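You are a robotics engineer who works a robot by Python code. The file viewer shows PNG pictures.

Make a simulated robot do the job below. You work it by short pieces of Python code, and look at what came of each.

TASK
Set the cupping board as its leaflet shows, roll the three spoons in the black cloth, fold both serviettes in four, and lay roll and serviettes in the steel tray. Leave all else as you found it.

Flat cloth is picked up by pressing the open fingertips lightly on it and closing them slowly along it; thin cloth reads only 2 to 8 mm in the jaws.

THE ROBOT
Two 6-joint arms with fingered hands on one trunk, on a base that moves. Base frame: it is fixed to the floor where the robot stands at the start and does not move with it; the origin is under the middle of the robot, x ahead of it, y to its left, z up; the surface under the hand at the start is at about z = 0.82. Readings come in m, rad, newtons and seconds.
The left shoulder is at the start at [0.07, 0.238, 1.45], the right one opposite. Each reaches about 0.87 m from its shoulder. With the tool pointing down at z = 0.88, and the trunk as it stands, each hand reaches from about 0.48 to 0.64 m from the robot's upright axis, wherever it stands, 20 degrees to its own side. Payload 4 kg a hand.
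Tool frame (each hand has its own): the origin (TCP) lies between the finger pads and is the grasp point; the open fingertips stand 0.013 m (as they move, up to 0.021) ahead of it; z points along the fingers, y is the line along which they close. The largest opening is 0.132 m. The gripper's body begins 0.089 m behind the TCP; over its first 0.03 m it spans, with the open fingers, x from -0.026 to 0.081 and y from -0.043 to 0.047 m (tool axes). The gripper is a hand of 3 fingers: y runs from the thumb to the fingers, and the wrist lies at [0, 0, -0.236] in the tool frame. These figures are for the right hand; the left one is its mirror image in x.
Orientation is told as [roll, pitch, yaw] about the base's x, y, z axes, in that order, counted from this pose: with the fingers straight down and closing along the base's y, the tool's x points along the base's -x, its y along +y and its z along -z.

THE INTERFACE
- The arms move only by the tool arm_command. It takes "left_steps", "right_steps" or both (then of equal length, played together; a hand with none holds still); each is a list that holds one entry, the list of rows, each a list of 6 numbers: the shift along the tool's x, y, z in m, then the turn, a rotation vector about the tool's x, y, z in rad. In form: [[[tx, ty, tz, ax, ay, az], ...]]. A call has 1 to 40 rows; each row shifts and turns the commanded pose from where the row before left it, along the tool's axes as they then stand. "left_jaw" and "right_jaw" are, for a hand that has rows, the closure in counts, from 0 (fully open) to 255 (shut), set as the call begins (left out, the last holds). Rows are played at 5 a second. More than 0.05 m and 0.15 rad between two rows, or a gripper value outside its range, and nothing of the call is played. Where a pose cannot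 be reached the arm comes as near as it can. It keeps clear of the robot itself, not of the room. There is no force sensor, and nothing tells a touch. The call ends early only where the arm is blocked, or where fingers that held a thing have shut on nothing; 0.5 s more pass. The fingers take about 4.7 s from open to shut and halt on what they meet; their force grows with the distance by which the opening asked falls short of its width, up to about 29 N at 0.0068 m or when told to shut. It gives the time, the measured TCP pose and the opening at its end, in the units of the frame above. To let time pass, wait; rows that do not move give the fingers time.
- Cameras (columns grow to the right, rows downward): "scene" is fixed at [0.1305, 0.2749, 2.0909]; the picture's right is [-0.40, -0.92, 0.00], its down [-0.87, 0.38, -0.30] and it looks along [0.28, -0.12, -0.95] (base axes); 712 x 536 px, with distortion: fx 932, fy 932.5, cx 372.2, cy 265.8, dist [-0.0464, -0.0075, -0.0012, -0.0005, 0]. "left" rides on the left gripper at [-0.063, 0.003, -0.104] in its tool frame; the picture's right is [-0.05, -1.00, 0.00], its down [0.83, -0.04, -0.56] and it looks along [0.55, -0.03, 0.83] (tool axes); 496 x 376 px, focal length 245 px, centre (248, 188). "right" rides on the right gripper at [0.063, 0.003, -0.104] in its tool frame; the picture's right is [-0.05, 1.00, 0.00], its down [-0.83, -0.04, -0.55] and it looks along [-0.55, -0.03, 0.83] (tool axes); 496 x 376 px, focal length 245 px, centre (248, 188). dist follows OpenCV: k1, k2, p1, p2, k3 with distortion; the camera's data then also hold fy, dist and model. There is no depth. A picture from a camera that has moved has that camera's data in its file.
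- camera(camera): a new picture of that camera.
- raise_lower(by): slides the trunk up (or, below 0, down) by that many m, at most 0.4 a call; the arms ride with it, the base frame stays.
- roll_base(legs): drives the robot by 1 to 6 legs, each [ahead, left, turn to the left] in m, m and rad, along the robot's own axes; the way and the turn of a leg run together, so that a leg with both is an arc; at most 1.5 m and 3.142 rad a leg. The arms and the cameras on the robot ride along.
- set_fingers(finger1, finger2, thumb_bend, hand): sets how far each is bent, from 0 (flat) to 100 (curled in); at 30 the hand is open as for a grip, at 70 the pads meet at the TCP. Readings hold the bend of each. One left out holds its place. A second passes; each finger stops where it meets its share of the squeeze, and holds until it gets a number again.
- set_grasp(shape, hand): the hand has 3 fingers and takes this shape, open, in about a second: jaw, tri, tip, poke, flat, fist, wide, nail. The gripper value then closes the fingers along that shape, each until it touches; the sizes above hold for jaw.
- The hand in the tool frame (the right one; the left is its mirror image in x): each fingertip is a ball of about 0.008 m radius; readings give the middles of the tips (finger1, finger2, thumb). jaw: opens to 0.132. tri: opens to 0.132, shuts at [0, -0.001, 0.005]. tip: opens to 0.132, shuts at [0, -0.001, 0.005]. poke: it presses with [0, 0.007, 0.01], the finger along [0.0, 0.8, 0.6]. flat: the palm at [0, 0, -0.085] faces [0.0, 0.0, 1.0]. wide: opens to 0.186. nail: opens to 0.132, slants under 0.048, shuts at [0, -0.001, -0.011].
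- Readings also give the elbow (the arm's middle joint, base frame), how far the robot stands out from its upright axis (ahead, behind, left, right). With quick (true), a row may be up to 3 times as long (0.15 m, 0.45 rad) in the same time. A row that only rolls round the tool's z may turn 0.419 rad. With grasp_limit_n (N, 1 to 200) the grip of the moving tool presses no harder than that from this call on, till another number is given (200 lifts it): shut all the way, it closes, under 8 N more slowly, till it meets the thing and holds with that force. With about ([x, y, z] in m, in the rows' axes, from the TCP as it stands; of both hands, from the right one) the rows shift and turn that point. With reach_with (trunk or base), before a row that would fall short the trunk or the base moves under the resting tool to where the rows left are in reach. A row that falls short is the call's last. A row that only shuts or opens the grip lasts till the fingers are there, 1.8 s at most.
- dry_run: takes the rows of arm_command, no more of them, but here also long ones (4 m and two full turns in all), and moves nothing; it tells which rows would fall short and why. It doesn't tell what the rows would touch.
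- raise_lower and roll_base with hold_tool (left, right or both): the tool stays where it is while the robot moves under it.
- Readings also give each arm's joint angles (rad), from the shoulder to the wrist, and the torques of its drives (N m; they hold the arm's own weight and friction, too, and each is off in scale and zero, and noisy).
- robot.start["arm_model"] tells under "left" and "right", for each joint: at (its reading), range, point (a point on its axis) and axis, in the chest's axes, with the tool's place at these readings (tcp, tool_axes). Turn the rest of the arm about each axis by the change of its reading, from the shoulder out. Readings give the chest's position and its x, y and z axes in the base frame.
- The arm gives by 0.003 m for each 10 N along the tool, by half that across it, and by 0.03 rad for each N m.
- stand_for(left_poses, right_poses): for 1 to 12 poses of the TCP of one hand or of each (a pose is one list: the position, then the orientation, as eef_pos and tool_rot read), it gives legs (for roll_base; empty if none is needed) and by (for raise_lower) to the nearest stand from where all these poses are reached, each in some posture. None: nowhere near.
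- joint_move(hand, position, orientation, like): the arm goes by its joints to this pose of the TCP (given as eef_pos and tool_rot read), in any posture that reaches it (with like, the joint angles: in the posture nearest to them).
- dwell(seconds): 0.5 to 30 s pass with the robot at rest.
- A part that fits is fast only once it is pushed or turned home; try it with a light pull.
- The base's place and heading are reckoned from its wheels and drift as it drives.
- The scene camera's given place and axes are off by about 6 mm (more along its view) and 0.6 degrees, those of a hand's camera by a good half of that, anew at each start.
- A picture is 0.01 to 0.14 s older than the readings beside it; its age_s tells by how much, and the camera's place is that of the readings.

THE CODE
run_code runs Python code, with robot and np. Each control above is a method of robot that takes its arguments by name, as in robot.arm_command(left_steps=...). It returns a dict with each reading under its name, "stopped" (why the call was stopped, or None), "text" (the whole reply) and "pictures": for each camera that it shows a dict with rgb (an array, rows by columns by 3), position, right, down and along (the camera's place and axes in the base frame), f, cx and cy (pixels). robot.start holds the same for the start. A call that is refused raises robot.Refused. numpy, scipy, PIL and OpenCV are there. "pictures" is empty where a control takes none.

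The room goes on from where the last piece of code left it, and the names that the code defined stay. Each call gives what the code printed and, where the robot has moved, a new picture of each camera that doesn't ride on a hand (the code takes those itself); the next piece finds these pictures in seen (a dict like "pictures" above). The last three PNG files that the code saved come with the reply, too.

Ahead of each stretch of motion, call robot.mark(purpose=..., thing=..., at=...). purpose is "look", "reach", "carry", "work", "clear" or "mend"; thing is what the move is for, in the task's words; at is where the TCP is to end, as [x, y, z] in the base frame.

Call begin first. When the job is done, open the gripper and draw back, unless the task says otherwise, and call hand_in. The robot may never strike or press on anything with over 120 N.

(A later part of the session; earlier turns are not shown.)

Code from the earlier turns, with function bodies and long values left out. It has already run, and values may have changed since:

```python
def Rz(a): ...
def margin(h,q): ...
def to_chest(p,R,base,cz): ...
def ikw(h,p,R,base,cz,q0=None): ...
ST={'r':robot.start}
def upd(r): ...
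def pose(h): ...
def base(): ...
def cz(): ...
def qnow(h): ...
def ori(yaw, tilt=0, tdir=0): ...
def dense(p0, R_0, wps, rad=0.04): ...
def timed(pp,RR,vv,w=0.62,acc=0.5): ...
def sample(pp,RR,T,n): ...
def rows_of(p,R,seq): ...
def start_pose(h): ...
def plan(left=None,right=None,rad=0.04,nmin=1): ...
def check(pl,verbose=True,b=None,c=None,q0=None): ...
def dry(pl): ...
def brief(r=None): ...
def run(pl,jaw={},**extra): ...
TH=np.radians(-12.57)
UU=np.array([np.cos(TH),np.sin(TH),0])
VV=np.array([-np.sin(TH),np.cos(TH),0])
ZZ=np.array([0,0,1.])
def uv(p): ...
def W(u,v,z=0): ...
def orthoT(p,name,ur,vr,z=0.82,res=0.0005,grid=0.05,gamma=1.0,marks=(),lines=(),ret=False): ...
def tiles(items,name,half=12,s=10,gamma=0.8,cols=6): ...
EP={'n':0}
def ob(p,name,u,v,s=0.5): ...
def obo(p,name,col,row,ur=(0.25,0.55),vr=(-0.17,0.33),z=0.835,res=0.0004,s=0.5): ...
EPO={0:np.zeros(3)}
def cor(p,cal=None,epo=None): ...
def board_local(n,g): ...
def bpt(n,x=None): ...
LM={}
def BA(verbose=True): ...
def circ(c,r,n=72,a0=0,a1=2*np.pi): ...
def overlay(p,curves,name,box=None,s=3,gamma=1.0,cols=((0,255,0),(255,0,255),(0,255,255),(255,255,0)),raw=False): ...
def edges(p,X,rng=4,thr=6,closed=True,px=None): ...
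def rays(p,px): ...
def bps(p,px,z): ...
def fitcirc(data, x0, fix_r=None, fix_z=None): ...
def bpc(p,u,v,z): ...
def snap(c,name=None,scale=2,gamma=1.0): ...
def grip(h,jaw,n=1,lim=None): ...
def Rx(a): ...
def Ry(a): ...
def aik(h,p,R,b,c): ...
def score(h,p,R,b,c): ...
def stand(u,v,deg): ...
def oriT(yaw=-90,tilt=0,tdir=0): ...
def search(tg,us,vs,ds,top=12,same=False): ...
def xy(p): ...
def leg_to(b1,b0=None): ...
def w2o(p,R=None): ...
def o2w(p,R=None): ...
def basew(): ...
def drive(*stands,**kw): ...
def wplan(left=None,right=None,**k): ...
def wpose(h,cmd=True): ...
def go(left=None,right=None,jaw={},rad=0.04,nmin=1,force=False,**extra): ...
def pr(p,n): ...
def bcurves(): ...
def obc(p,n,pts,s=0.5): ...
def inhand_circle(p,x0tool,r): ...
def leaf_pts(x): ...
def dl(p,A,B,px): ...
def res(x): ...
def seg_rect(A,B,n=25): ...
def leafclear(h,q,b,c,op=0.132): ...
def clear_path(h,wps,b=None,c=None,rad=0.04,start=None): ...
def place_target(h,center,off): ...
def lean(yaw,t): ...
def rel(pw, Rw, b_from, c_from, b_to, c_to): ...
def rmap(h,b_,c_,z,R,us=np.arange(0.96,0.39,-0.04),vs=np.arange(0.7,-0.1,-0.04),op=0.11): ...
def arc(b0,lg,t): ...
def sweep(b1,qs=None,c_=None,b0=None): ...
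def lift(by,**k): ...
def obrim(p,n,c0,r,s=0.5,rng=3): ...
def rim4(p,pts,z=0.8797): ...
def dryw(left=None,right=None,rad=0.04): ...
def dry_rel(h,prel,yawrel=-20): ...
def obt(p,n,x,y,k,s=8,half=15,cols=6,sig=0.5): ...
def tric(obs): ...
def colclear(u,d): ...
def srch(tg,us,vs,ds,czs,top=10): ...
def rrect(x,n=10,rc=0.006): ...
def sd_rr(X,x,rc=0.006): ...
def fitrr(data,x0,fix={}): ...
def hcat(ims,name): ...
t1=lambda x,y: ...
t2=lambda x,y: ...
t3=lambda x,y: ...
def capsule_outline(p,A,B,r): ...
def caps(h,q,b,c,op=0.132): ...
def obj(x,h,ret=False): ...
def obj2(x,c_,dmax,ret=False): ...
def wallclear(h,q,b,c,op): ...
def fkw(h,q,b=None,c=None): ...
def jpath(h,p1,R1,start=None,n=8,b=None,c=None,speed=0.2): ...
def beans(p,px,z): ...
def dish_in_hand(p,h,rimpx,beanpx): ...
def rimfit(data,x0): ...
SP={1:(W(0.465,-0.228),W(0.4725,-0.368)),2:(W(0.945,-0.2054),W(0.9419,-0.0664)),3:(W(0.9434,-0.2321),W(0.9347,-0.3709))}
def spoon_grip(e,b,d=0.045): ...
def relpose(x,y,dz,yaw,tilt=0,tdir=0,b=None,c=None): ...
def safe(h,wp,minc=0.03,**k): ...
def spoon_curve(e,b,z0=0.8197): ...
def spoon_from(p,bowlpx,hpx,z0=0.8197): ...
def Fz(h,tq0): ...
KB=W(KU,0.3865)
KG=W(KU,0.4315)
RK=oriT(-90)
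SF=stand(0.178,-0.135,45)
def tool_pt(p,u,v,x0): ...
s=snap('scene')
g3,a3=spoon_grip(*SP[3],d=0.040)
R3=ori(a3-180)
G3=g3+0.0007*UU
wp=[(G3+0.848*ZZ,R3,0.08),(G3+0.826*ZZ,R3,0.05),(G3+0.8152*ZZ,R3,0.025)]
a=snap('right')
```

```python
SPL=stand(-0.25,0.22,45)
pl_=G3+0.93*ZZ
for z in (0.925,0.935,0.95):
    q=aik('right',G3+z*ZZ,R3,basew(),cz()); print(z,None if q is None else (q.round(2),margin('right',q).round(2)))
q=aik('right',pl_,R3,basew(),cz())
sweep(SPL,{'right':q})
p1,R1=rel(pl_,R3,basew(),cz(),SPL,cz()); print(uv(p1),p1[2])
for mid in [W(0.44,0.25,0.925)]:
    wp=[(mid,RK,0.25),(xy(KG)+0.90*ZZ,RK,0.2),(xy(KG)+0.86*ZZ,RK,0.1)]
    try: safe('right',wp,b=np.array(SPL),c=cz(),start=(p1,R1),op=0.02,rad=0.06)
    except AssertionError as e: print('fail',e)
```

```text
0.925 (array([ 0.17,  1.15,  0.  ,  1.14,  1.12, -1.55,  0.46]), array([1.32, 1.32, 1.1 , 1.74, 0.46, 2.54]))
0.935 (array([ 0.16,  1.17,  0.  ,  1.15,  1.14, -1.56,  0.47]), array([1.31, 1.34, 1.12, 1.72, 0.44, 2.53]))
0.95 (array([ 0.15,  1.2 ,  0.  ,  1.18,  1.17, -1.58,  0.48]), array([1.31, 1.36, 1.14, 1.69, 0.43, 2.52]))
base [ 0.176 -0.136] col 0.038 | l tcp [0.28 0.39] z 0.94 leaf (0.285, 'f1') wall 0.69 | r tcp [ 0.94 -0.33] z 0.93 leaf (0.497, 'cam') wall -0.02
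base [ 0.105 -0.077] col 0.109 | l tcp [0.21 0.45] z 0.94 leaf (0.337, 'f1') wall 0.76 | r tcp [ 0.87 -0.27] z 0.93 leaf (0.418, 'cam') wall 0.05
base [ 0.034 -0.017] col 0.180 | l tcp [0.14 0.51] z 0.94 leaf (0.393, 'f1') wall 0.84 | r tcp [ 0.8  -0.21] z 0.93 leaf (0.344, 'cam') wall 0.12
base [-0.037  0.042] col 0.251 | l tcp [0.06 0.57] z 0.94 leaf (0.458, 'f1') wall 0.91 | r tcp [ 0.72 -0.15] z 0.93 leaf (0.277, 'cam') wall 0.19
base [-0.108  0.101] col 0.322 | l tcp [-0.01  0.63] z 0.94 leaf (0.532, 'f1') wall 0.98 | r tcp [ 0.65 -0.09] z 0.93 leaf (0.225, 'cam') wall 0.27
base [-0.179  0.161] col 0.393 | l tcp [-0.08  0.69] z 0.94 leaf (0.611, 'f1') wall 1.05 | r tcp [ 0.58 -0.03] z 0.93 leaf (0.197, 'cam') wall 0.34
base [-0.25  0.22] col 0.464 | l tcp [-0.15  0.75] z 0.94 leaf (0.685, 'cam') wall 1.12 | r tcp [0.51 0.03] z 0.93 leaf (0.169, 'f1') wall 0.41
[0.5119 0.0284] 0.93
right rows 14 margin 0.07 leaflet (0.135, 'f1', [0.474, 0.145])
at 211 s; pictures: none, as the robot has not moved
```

```python
robot.mark(purpose='reach',thing='spoon',at=(G3+0.8155*ZZ).tolist())
r=grip('right',255,1,lim=6)
robot.mark(purpose='carry',thing='spoon',at=(xy(KG)+0.83*ZZ).tolist())
r=go(right=[(G3+0.84*ZZ,R3,0.04),(G3-0.01*UU+0.93*ZZ,R3,0.12)],rad=0.01)
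a=snap('right','a.png',2,0.7); brief()
```

```text
grip right t 212.3 open 0.0075 bend [74.0, 74.0, 89.0] tips [[0.0122, 0.0097, -0.012], [-0.0122, 0.01, -0.0118], [0.0, -0.0128, -0.0124]] None
  right at [ 0.8575 -0.4976  0.9283] err mm [ 0.5 -0.1 -1.7] deg 0.41 open 0.0068 bend [74.0, 74.0, 89.0] cz 1.3052
pic right 73
t 214.4 stopped None base [0.1546, -0.1677, 0.596] cz 1.3052 out [0.5, 0.27, 0.42, 0.73]
  left [0.3486, 0.3317, 0.9344] [0.586, -0.124, -0.632] open 0.0909 bend [43.0, 43.0, 42.0] q [-0.246, 0.367, 0.0, 2.353, 0.157, -1.504, 0.616]
  right [0.8575, -0.4976, 0.9283] [0.0, 0.007, -1.824] open 0.0068 bend [74.0, 74.0, 89.0] q [0.079, 1.208, 0.0, 1.196, 1.21, -1.511, 0.499]
at 214 s; pictures: scene, a.png
```

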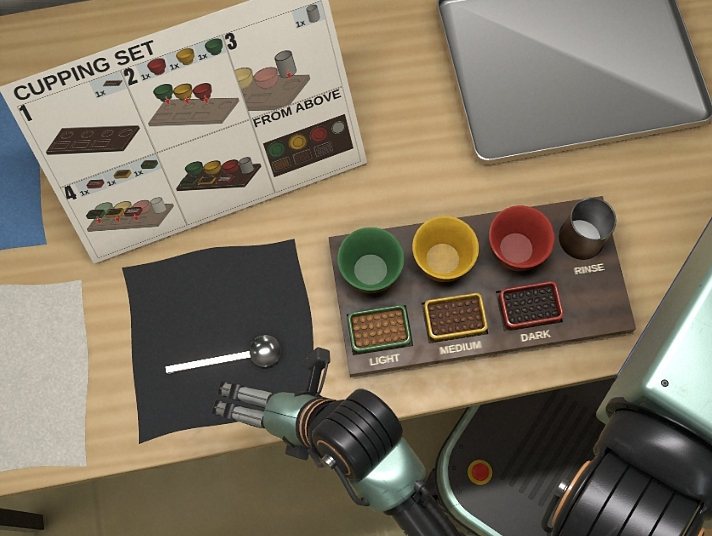

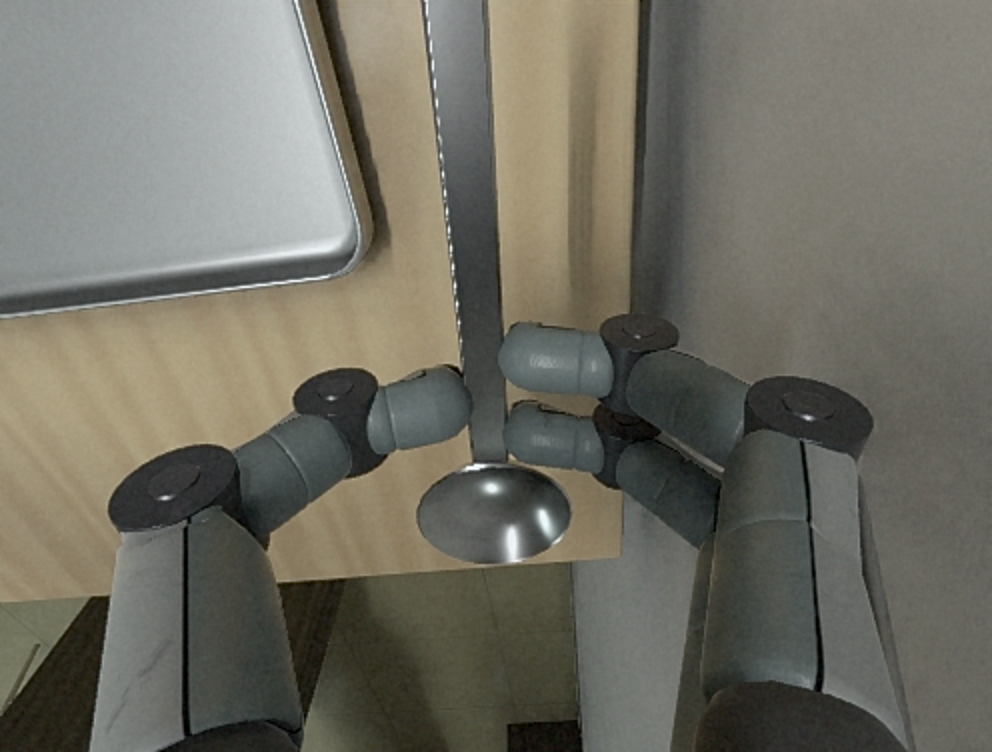

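```python
A_HELD=a
r=drive(SPL)
a=snap('right','a.png',2,0.7); brief(); print(uv(wpose('right')[0]))
```

```text
legs [[-0.051  0.553  0.005]] stopped None now [-0.2548  0.2162] deg 45.2 ep 14 t 217.4
pic right 74
t 217.4 stopped None base [-0.2045, 0.2581, 0.604] cz 1.3052 out [0.5, 0.26, 0.42, 0.73]
  left [-0.014, 0.7624, 0.9338] [0.585, -0.127, -0.623] open 0.0909 bend [43.0, 43.0, 42.0] q [-0.246, 0.368, 0.0, 2.353, 0.159, -1.504, 0.616]
  right [0.5016, -0.0625, 0.9307] [0.002, 0.005, -1.817] open 0.0055 bend [74.0, 74.0, 58.0] q [0.077, 1.21, 0.0, 1.197, 1.211, -1.51, 0.501]
[0.4982 0.0307]
at 217 s; pictures: scene, a.png
```

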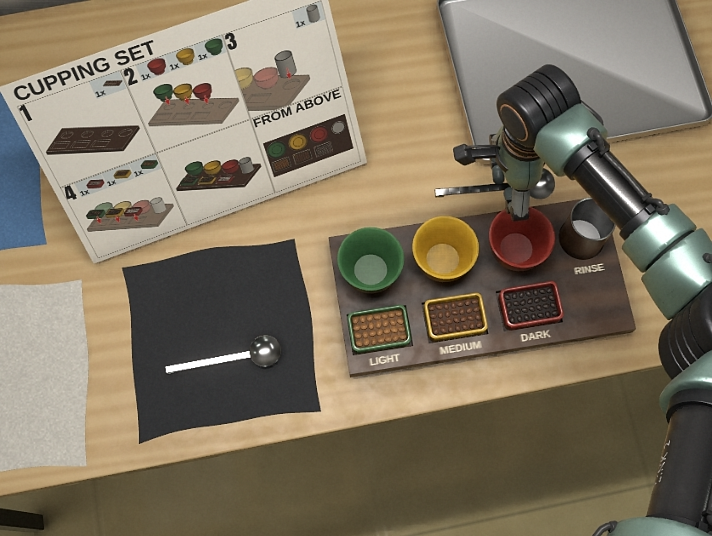

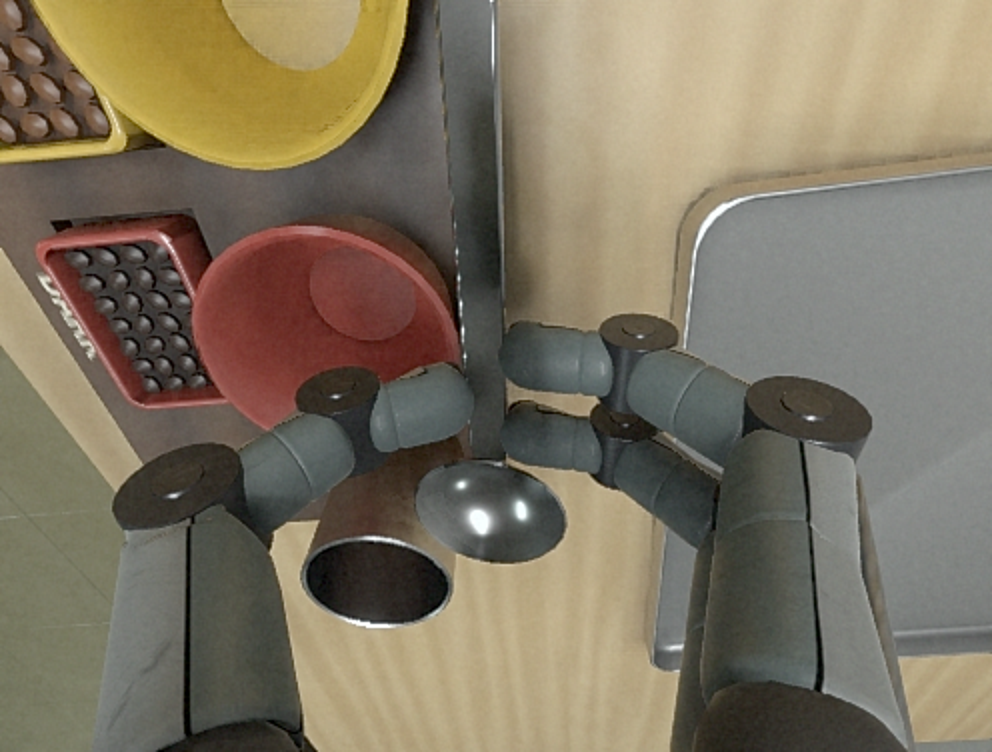

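```python
KG2=W(0.370,0.3865+0.040)
wp=[(W(0.50,0.20,0.93),RK,0.3),(W(0.43,0.36,0.925),RK,0.3),(xy(KG2)+0.885*ZZ,RK,0.2),(xy(KG2)+0.858*ZZ,RK,0.1)]
safe('right',wp,op=0.02,rad=0.05)
r=go(right=wp,rad=0.05)
a=snap('right','a.png',2,0.7); s=snap('scene'); brief()
```

```text
right rows 14 margin 0.11 leaflet (0.106, 'f1', [0.497, 0.189])
  right at [0.4495 0.3485 0.8566] err mm [ 1.2 -1.6 -1.4] deg 0.22 open 0.0055 bend [74.0, 74.0, 58.0] cz 1.3052
pic right 75
pic scene 76
t 220.5 stopped None base [-0.2063, 0.265, 0.606] cz 1.3052 out [0.66, 0.26, 0.42, 0.36]
  left [-0.0121, 0.7607, 0.9341] [0.586, -0.124, -0.623] open 0.0909 bend [43.0, 43.0, 42.0] q [-0.25, 0.368, 0.0, 2.356, 0.157, -1.504, 0.618]
  right [0.4495, 0.3485, 0.8566] [-0.003, 0.002, -1.754] open 0.0055 bend [74.0, 74.0, 58.0] q [0.588, 0.136, 0.0, 1.189, 0.12, -1.78, 0.737]
at 221 s; pictures: scene, a.png
```

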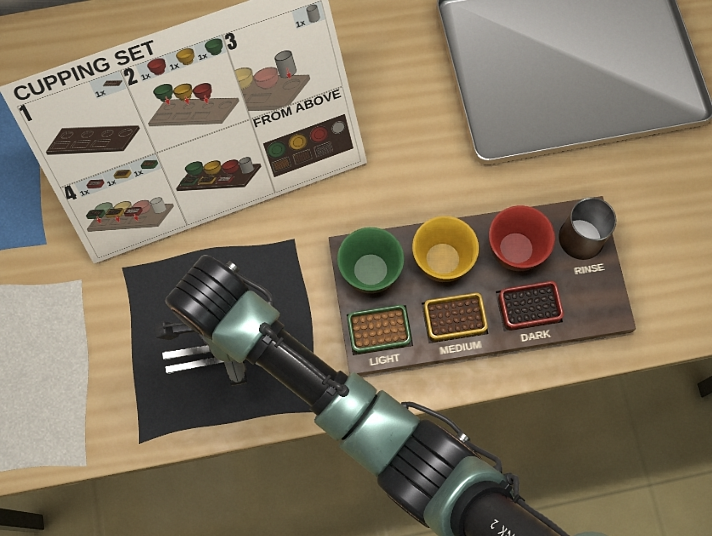

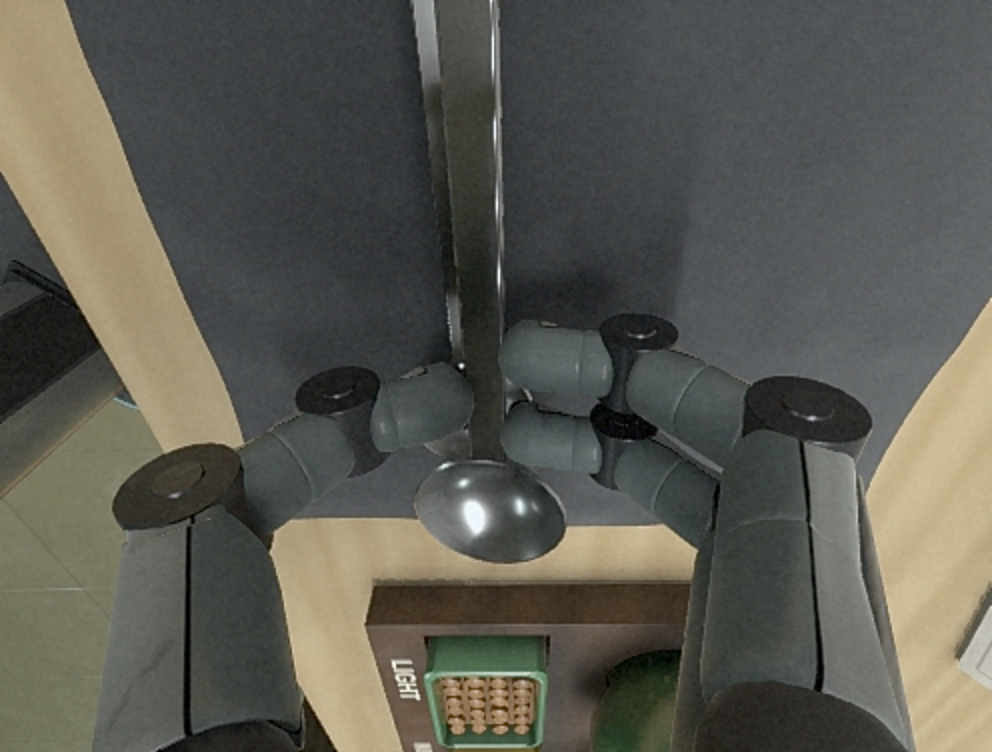

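```python
print(list(LM.keys()))
im1=overlay(a,bcurves(),None,box=(150,250,330,376),s=5,gamma=0.6)
im2=overlay(s,[],None,box=(150,320,290,400),s=6,gamma=0.8)
im1.save('a.png'); im2.save('s.png')
```

```text
['kFL', 'kFR', 'kNL', 'kNR', 'lI', 'lJ', 'sp1', 'wFR', 'wNR', 'bNL', 'tNL', 'tNR', 'wFL', 'wNL', 'gB', 'pP', 'bNR', 's3B', 'tFR']
at 221 s; pictures: a.png, s.png
```

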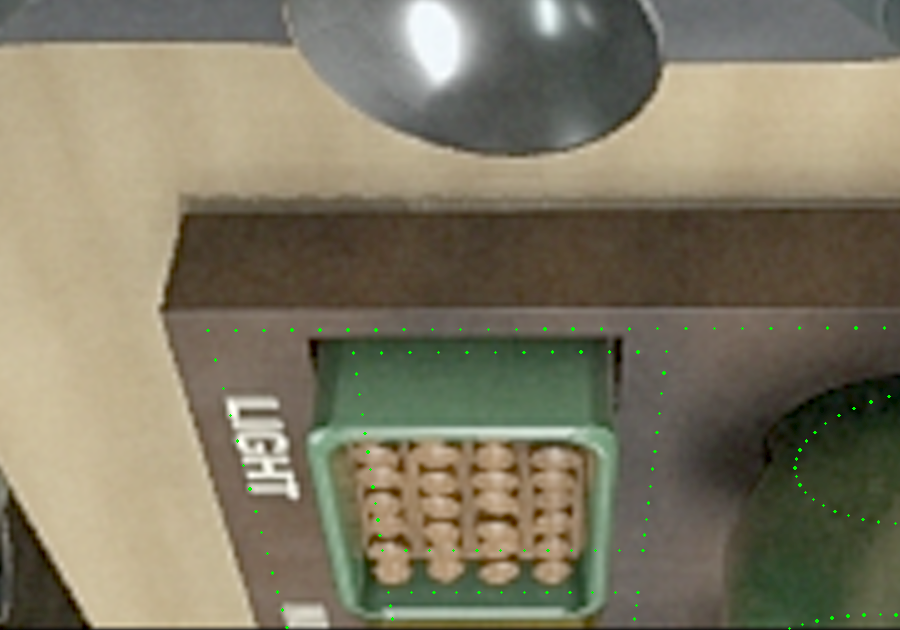

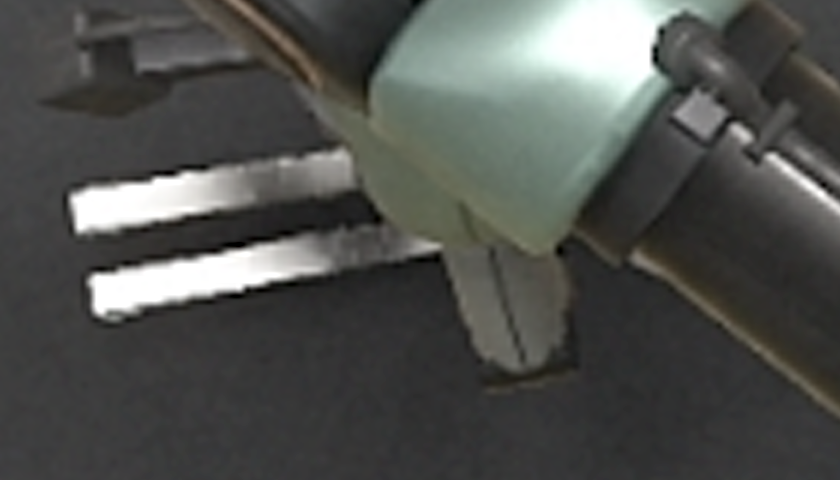

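```python
ob(a,'BNL',182.4,312.2); ob(a,'R1NL',211.8,317.8,0.7); ob(a,'R1FL',274.4,317.6,0.7)
old=EPO[EP['n']].copy(); BA(False); print(old,EPO[EP['n']])
e1=bps(s,np.array([[150+90/6,320+296/6]]),0.8280)[0]; m1=bps(s,np.array([[150+400/6,320+243/6]]),0.8280)[0]
print('spoon1 end',uv(e1),uv(m1))
pt,Rt=wpose('right',False); print('tcp',uv(pt),pt[2])
for z in (0.862,0.867,0.872):
    e2=bps(s,np.array([[150+72/6,320+212/6]]),z)[0]; m2=bps(s,np.array([[150+345/6,320+171/6]]),z)[0]; print(z,uv(e2),uv(m2))
print(LM['sp1'],uv(KB))
S1=(xy(e1),xy(e1)+(xy(m1)-xy(e1))/np.linalg.norm(xy(m1)-xy(e1))*0.139)
print(uv(S1[1]))
held=spoon_curve(xy(pt)+0.099*VV,xy(pt)-0.040*VV,pt[2]+0.003)
overlay(a,[bcurves()[0],spoon_curve(*S1,z0=0.8207),held],'a.png',box=(130,0,370,376),s=3.5,gamma=0.6)
```

```text
[ 0.0029  0.0084 -0.0347] [ 0.0085 -0.003  -0.0278]
spoon1 end [0.3711 0.5233] [0.37   0.4516]
tcp [0.378  0.4196] 0.8566000000000003
0.862 [0.3827 0.5188] [0.3806 0.4573]
0.867 [0.3815 0.5179] [0.3793 0.4566]
0.872 [0.3802 0.517 ] [0.378 0.456]
[ 0.4041 -0.3239  0.8252] [0.37   0.3865]
[0.369  0.3843]
at 221 s; pictures: a.png
```

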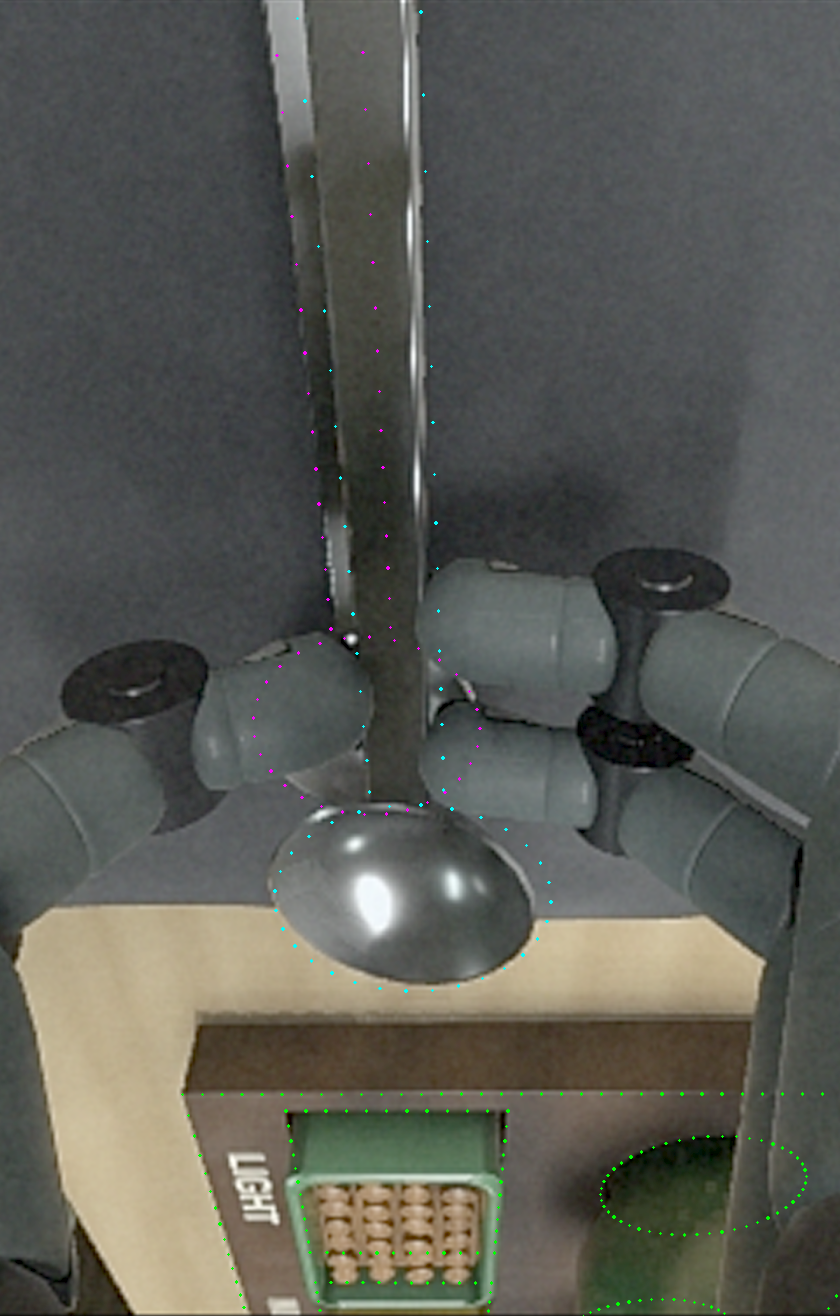

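```python
pt,Rt=wpose('right',False)
hb=W(0.3772,0.3805); he=W(0.3813,0.5180)
def align2(b0,e0,b1,e1):
    d0=xy(e0)-xy(b0); d1=xy(e1)-xy(b1); Q=Rz(np.arctan2(d1[1],d1[0])-np.arctan2(d0[1],d0[0]))
    return lambda p,R:(Q@(xy(p)-xy(b0))+xy(b1),Q@R)
pT,RT=align2(hb,he,S1[1],S1[0])(pt,Rt)
yawT=np.degrees(np.arctan2(RT[1,1],RT[0,1]))-90; RT=ori(yawT); print(uv(pT),yawT-np.degrees(TH))
err=pt-wpose('right')[0]; print(err)
pT=xy(pT)-0.5*xy(err)
robot.mark(purpose='carry',thing='spoon',at=(pT+0.828*ZZ).tolist())
r=go(right=[(pT+0.842*ZZ,RT,0.05),(pT+0.8285*ZZ,RT,0.025)],rad=0.005)
a=snap('right','a.png',2,0.7); s=snap('scene'); overlay(s,[],'s.png',box=(150,320,290,400),s=6,gamma=0.8); print(uv(wpose('right',False)[0]))
```

```text
[0.3693 0.4235] -88.67403907206719
[ 0.0012 -0.0016 -0.0014]
  right at [0.4427 0.3536 0.832 ] err mm [ 1.7 -1.1  3.5] deg 0.26 open 0.0053 bend [74.0, 74.0, 90.0] cz 1.3053
pic right 77
pic scene 78
[0.3704 0.4234]
at 222 s; pictures: scene, a.png, s.png
```

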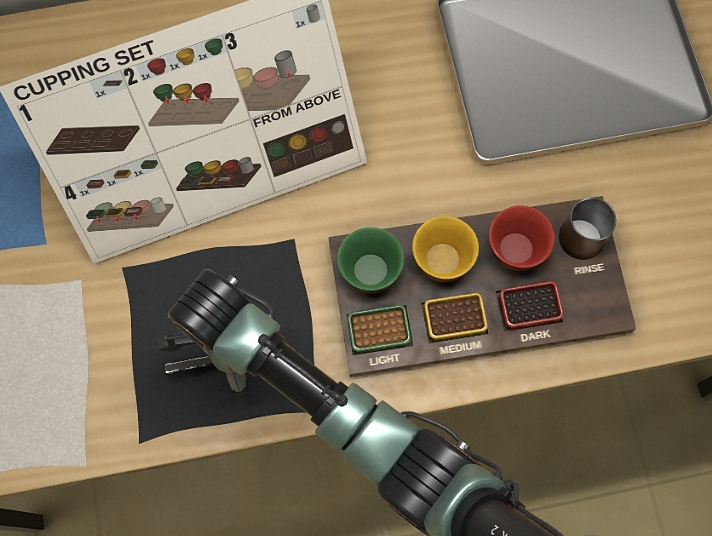

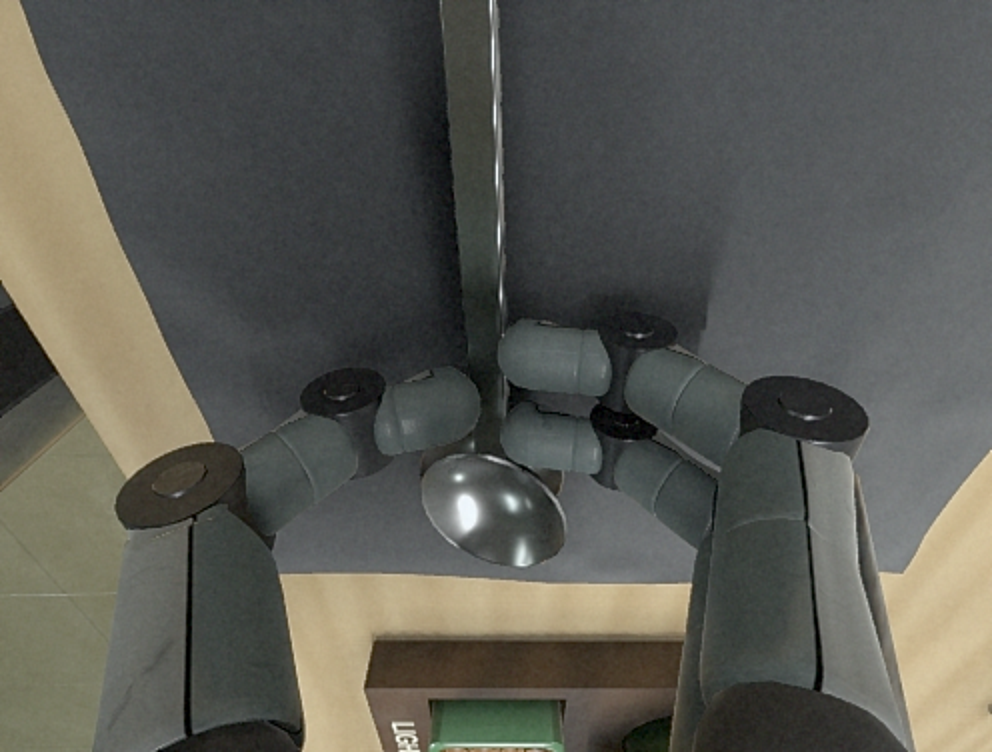

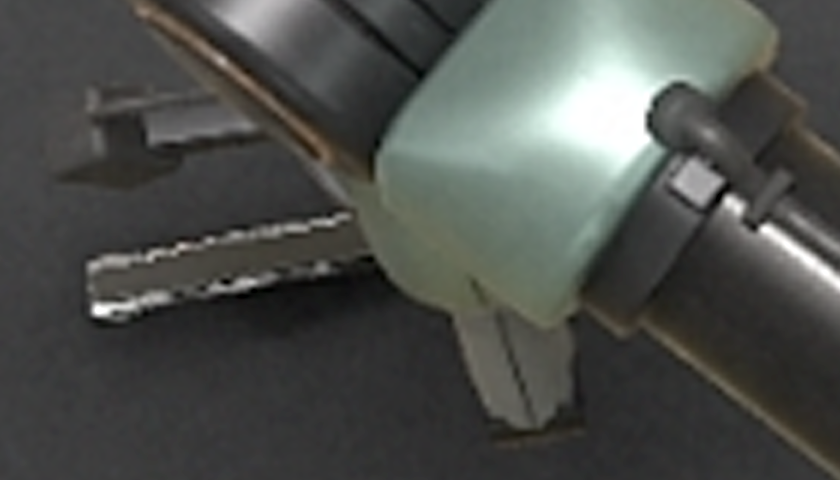

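```python
robot.mark(purpose='clear',thing='spoon',at=(pT+0.87*ZZ).tolist())
r=go(right=[(pT+0.8325*ZZ,RT,0.02)],jaw={'right':212},nmin=4)
a=snap('right','a.png',2,0.7); s=snap('scene'); overlay(s,[],'s.png',box=(150,320,290,400),s=6,gamma=0.8); print(uv(wpose('right',False)[0]))
```

```text
right at [0.442  0.353  0.8315] err mm [ 1.  -1.7 -1. ] deg 0.21 open 0.022 bend [69.0, 69.0, 52.0] cz 1.3052
pic right 79
pic scene 80
[0.3698 0.4226]
at 225 s; pictures: scene, a.png, s.png
```

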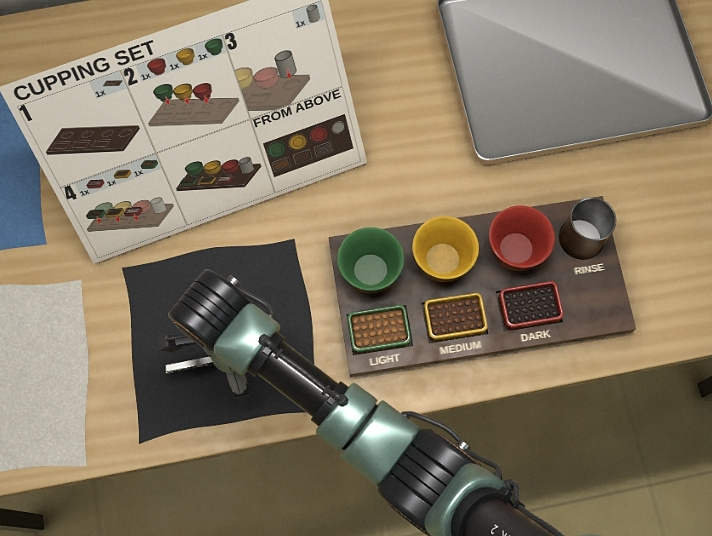

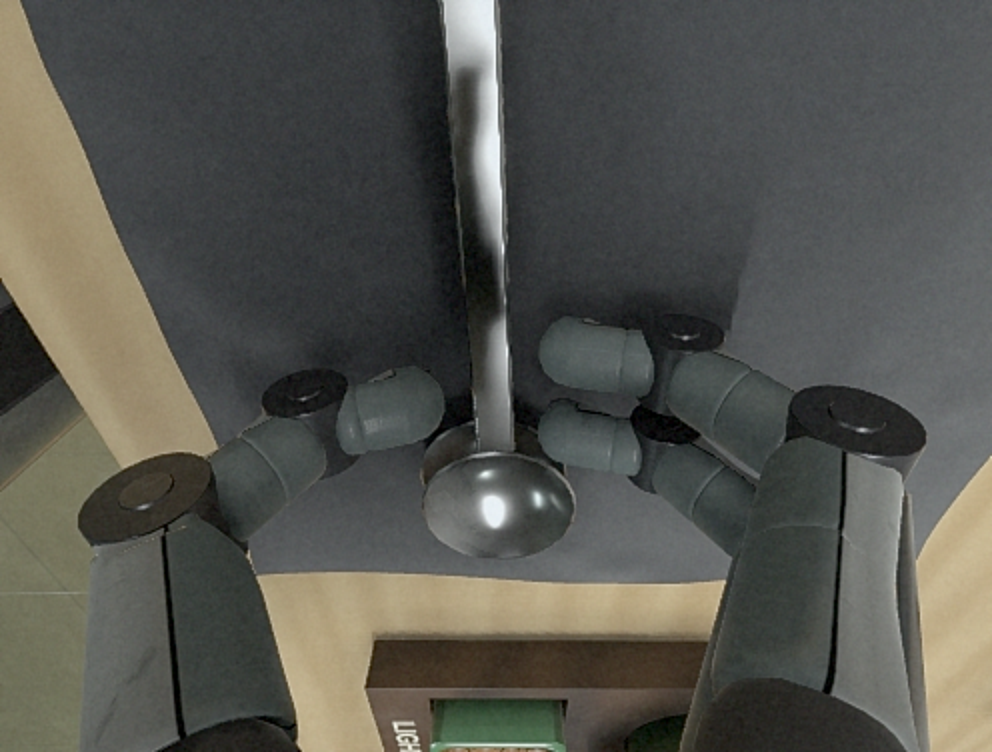

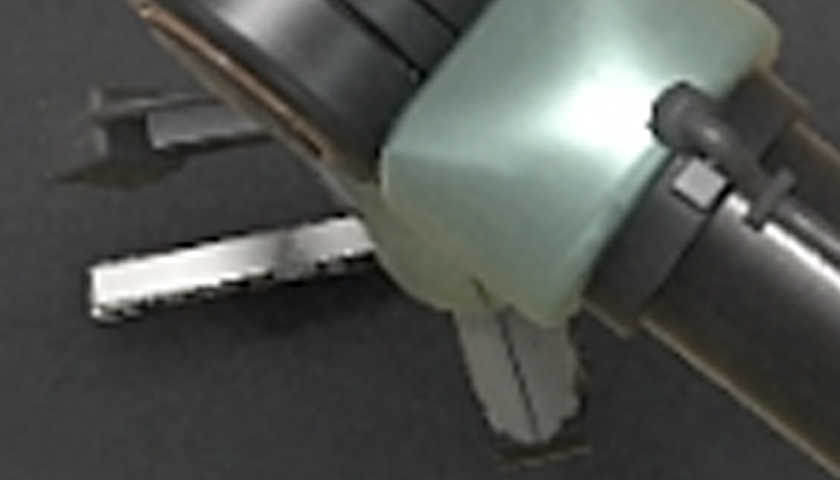

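```python
overlay(a,[],'a.png',box=(200,195,300,290),s=9,gamma=0.6)
g2,a2=spoon_grip(*SP[2],d=0.040); print(uv(g2),a2-np.degrees(TH))
for yaw in (a2,a2+180):
    for st in [SF,stand(0.178,-0.05,45),stand(0.178,0.0,45),stand(0.178,0.09,45)]:
        q=[aik('right',g2+z*ZZ,ori(yaw),np.array(st),cz()) for z in (0.815,0.93)]
        print(round(yaw),uv(np.r_[st[:2],0]),[None if k is None else (k.round(2),margin('right',k).min().round(2),leafclear('right',k,np.array(st),cz(),0.03)) for k in q])
```

```text
[ 0.9428 -0.1064] -88.72239225032959
-101 [ 0.178 -0.135] [(array([ 0.72,  0.5 ,  0.  ,  0.66,  0.37, -1.46,  0.37]), np.float64(0.55), (0.319, 'wrist')), (array([ 0.7 ,  0.59,  0.  ,  1.02,  0.45, -1.8 ,  0.46]), np.float64(0.21), (0.296, 'cam'))]
-101 [ 0.178 -0.05 ] [(array([ 0.53,  0.66,  0.  ,  0.82,  0.56, -1.48,  0.33]), np.float64(0.52), (0.318, 'wrist')), (array([ 0.52,  0.8 ,  0.  ,  1.14,  0.69, -1.77,  0.45]), np.float64(0.24), (0.296, 'cam'))]
-101 [ 0.178 -0.   ] [(array([ 0.44,  0.76,  0.  ,  0.85,  0.68, -1.46,  0.29]), np.float64(0.54), (0.317, 'wrist')), (array([ 0.41,  0.93,  0.  ,  1.16,  0.84, -1.71,  0.43]), np.float64(0.29), (0.296, 'cam'))]
-101 [0.178 0.09 ] [(array([ 0.31,  0.91,  0.  ,  0.81,  0.87, -1.39,  0.17]), np.float64(0.62), (0.313, 'wrist')), (array([ 0.17,  1.16,  0.  ,  1.12,  1.12, -1.56,  0.36]), np.float64(0.45), (0.296, 'cam'))]
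79 [ 0.178 -0.135] [(array([ 0.72,  0.5 ,  0.  ,  0.66,  0.37, -1.45, -2.77]), np.float64(0.23), (0.319, 'wrist')), (array([ 0.7 ,  0.59,  0.  ,  1.02,  0.45, -1.79, -2.68]), np.float64(0.22), (0.323, 'hand'))]
79 [ 0.178 -0.05 ] [(array([ 0.53,  0.66,  0.  ,  0.82,  0.56, -1.48, -2.81]), np.float64(0.19), (0.318, 'wrist')), (array([ 0.52,  0.8 ,  0.  ,  1.14,  0.68, -1.77, -2.69]), np.float64(0.24), (0.324, 'hand'))]
79 [ 0.178 -0.   ] [(array([ 0.44,  0.76,  0.  ,  0.85,  0.68, -1.46, -2.85]), np.float64(0.15), (0.317, 'wrist')), (array([ 0.41,  0.93,  0.  ,  1.16,  0.83, -1.71, -2.71]), np.float64(0.29), (0.324, 'hand'))]
79 [0.178 0.09 ] [(array([ 0.31,  0.91,  0.  ,  0.81,  0.87, -1.38, -2.97]), np.float64(0.03), (0.313, 'wrist')), (array([ 0.17,  1.16,  0.  ,  1.12,  1.12, -1.55, -2.79]), np.float64(0.22), (0.324, 'hand'))]
at 225 s; pictures: a.png
```

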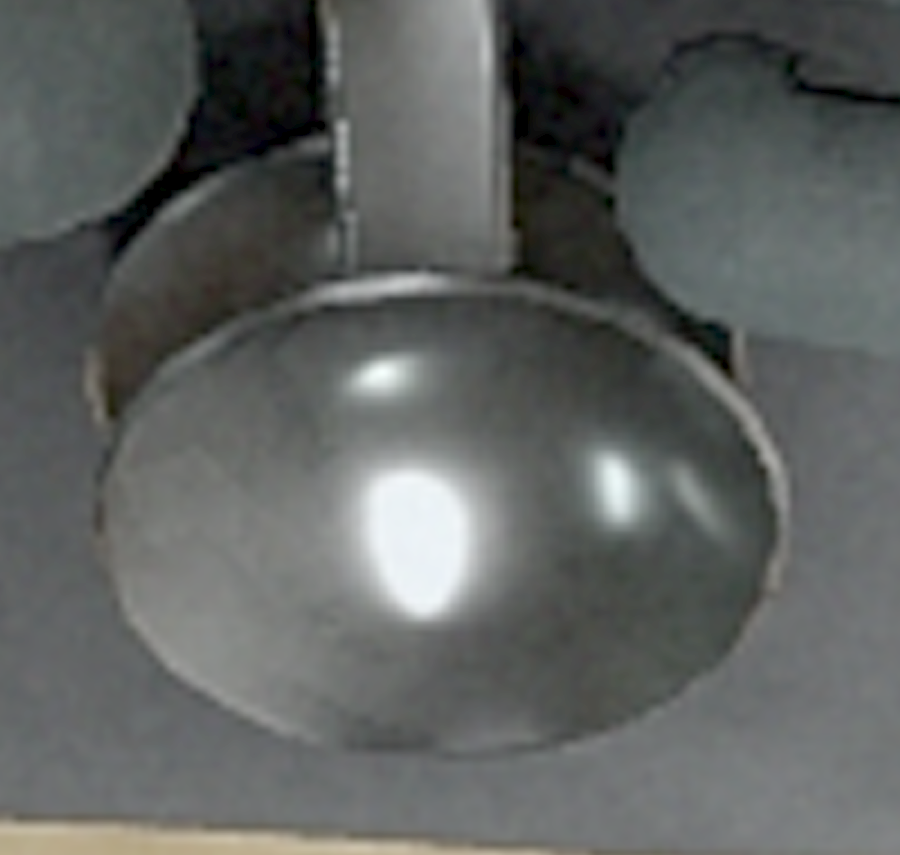

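```python
up_=np.array([(100,520),(125,430),(200,345),(300,290),(420,270),(560,290),(680,350),(760,430),(792,520),(760,620),(680,700),(560,745),(450,755),(330,745),(220,695),(130,600)])/9+[200,195]
lo_=np.array([(88,380),(100,300),(160,215),(240,160),(320,132),(590,160),(745,360),(100,420)])/9+[200,195]
x2=fitcirc([(a,up_)],np.r_[xy(S1[1])[:2],0.84,0.022],fix_r=0.022); x1=fitcirc([(a,lo_)],np.r_[xy(S1[1])[:2],0.83,0.022],fix_r=0.022)
print(uv(x2[:3]),uv(x1[:3]))
```

```text
fit [0.4458 0.2925 0.8418 0.022 ] inl 1.0
fit [0.4444 0.2949 0.8301 0.022 ] inl 1.0
[0.3715 0.3825] [0.3696 0.3846]
at 225 s; pictures: none, as the robot has not moved
```

```python
ST2=(x2.copy(),x1.copy())
SG=stand(0.178,-0.03,45)
R2=ori(a2+180)
pre=g2-0.03*UU+0.93*ZZ
p0,R0=rel(pre,R2,np.array(SG),cz(),basew(),cz()); print(uv(p0))
wp=[(pT+0.875*ZZ,RT,0.12),(W(0.405,0.385,0.915),oriT(-55),0.25),(W(0.47,0.27,0.93),oriT(15),0.25),(p0,R0,0.25)]
safe('right',wp,op=0.025,rad=0.05)
sweep(SG,{'right':aik('right',p0,R0,basew(),cz())})
```

```text
[0.4858 0.1454]
right rows 31 margin 0.09 leaflet (0.127, 'f2', [0.475, 0.228])
base [-0.25   0.213] col 0.463 | l tcp [-0.16  0.74] z 0.94 leaf (0.69, 'cam') wall 1.13 | r tcp [0.49 0.14] z 0.93 leaf (0.102, 'f2') wall 0.44
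base [-0.178  0.173] col 0.391 | l tcp [-0.08  0.7 ] z 0.94 leaf (0.619, 'cam') wall 1.06 | r tcp [0.56 0.1 ] z 0.93 leaf (0.089, 'f2') wall 0.37
base [-0.107  0.132] col 0.320 | l tcp [-0.01  0.66] z 0.94 leaf (0.543, 'f1') wall 0.98 | r tcp [0.63 0.06] z 0.93 leaf (0.126, 'hand') wall 0.30
base [-0.036  0.092] col 0.249 | l tcp [0.06 0.62] z 0.94 leaf (0.467, 'f1') wall 0.91 | r tcp [0.7  0.02] z 0.93 leaf (0.146, 'hand') wall 0.23
base [0.036 0.052] col 0.178 | l tcp [0.13 0.58] z 0.94 leaf (0.395, 'f1') wall 0.84 | r tcp [ 0.77 -0.02] z 0.93 leaf (0.191, 'hand') wall 0.16
base [0.107 0.011] col 0.107 | l tcp [0.2  0.54] z 0.94 leaf (0.328, 'f1') wall 0.77 | r tcp [ 0.84 -0.06] z 0.93 leaf (0.247, 'hand') wall 0.09
base [ 0.178 -0.03 ] col 0.036 | l tcp [0.28 0.5 ] z 0.94 leaf (0.268, 'f1') wall 0.69 | r tcp [ 0.91 -0.11] z 0.93 leaf (0.31, 'hand') wall 0.01
at 225 s; pictures: none, as the robot has not moved
```

```python
robot.mark(purpose='reach',thing='spoon',at=(g2+0.8155*ZZ).tolist())
r=go(right=wp,rad=0.05)
s=snap('scene'); overlay(s,[],'s.png',box=(120,230,340,450),s=4,gamma=0.8)
r=drive(SG)
a=snap('right'); overlay(a,[spoon_curve(*SP[2]),[g2+0.826*ZZ],[LM['tFR'],LM['tNL'],LM['tNR']]],'a.png',s=2,gamma=0.7); brief()
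```

```text
right at [0.5051 0.0559 0.928 ] err mm [ 2.  -2.8 -2. ] deg 79.31 open 0.022 bend [69.0, 69.0, 52.0] cz 1.3052
pic scene 81
legs [[ 0.128 -0.475 -0.012]] stopped None now [ 0.1803 -0.0349] deg 44.7 ep 15 t 234.6
pic right 82
t 234.6 stopped None base [0.1688, -0.0601, 0.588] cz 1.3052 out [0.53, 0.27, 0.42, 0.64]
  left [0.3683, 0.4362, 0.9345] [0.586, -0.122, -0.635] open 0.0909 bend [43.0, 43.0, 42.0] q [-0.246, 0.367, 0.0, 2.353, 0.157, -1.504, 0.616]
  right [0.8751, -0.2753, 0.9271] [0.002, 0.0, 1.398] open 0.022 bend [69.0, 69.0, 52.0] q [0.319, 0.916, 0.0, 1.342, 0.871, -1.744, -2.56]
at 235 s; pictures: scene, s.png, a.png
```

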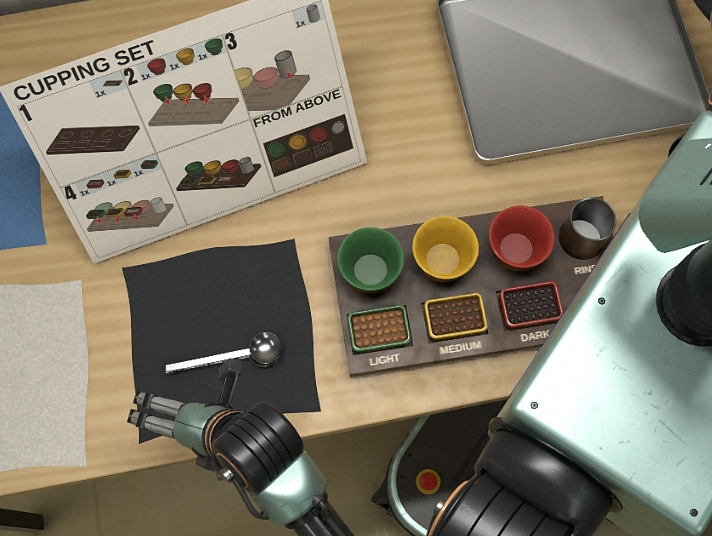

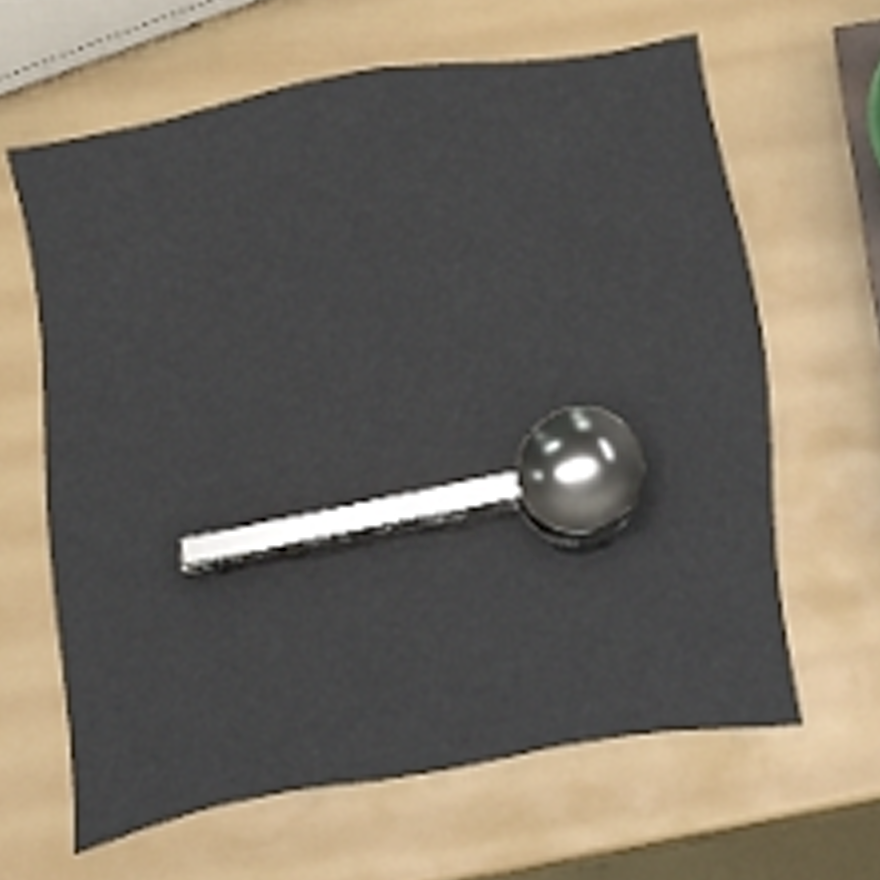

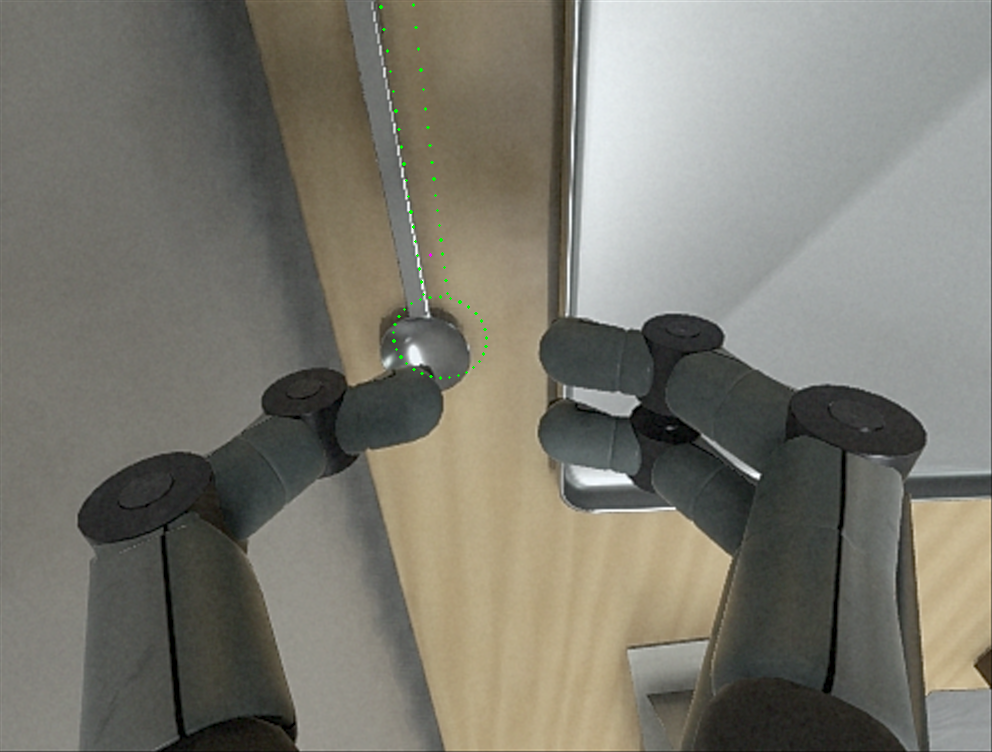

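```python
overlay(s,[],'s.png',box=(280,0,620,330),s=2.5,gamma=0.8)
overlay(a,[],'a.png',box=(160,0,300,210),s=5,gamma=0.7)
```

```text
at 235 s; pictures: s.png, a.png
```

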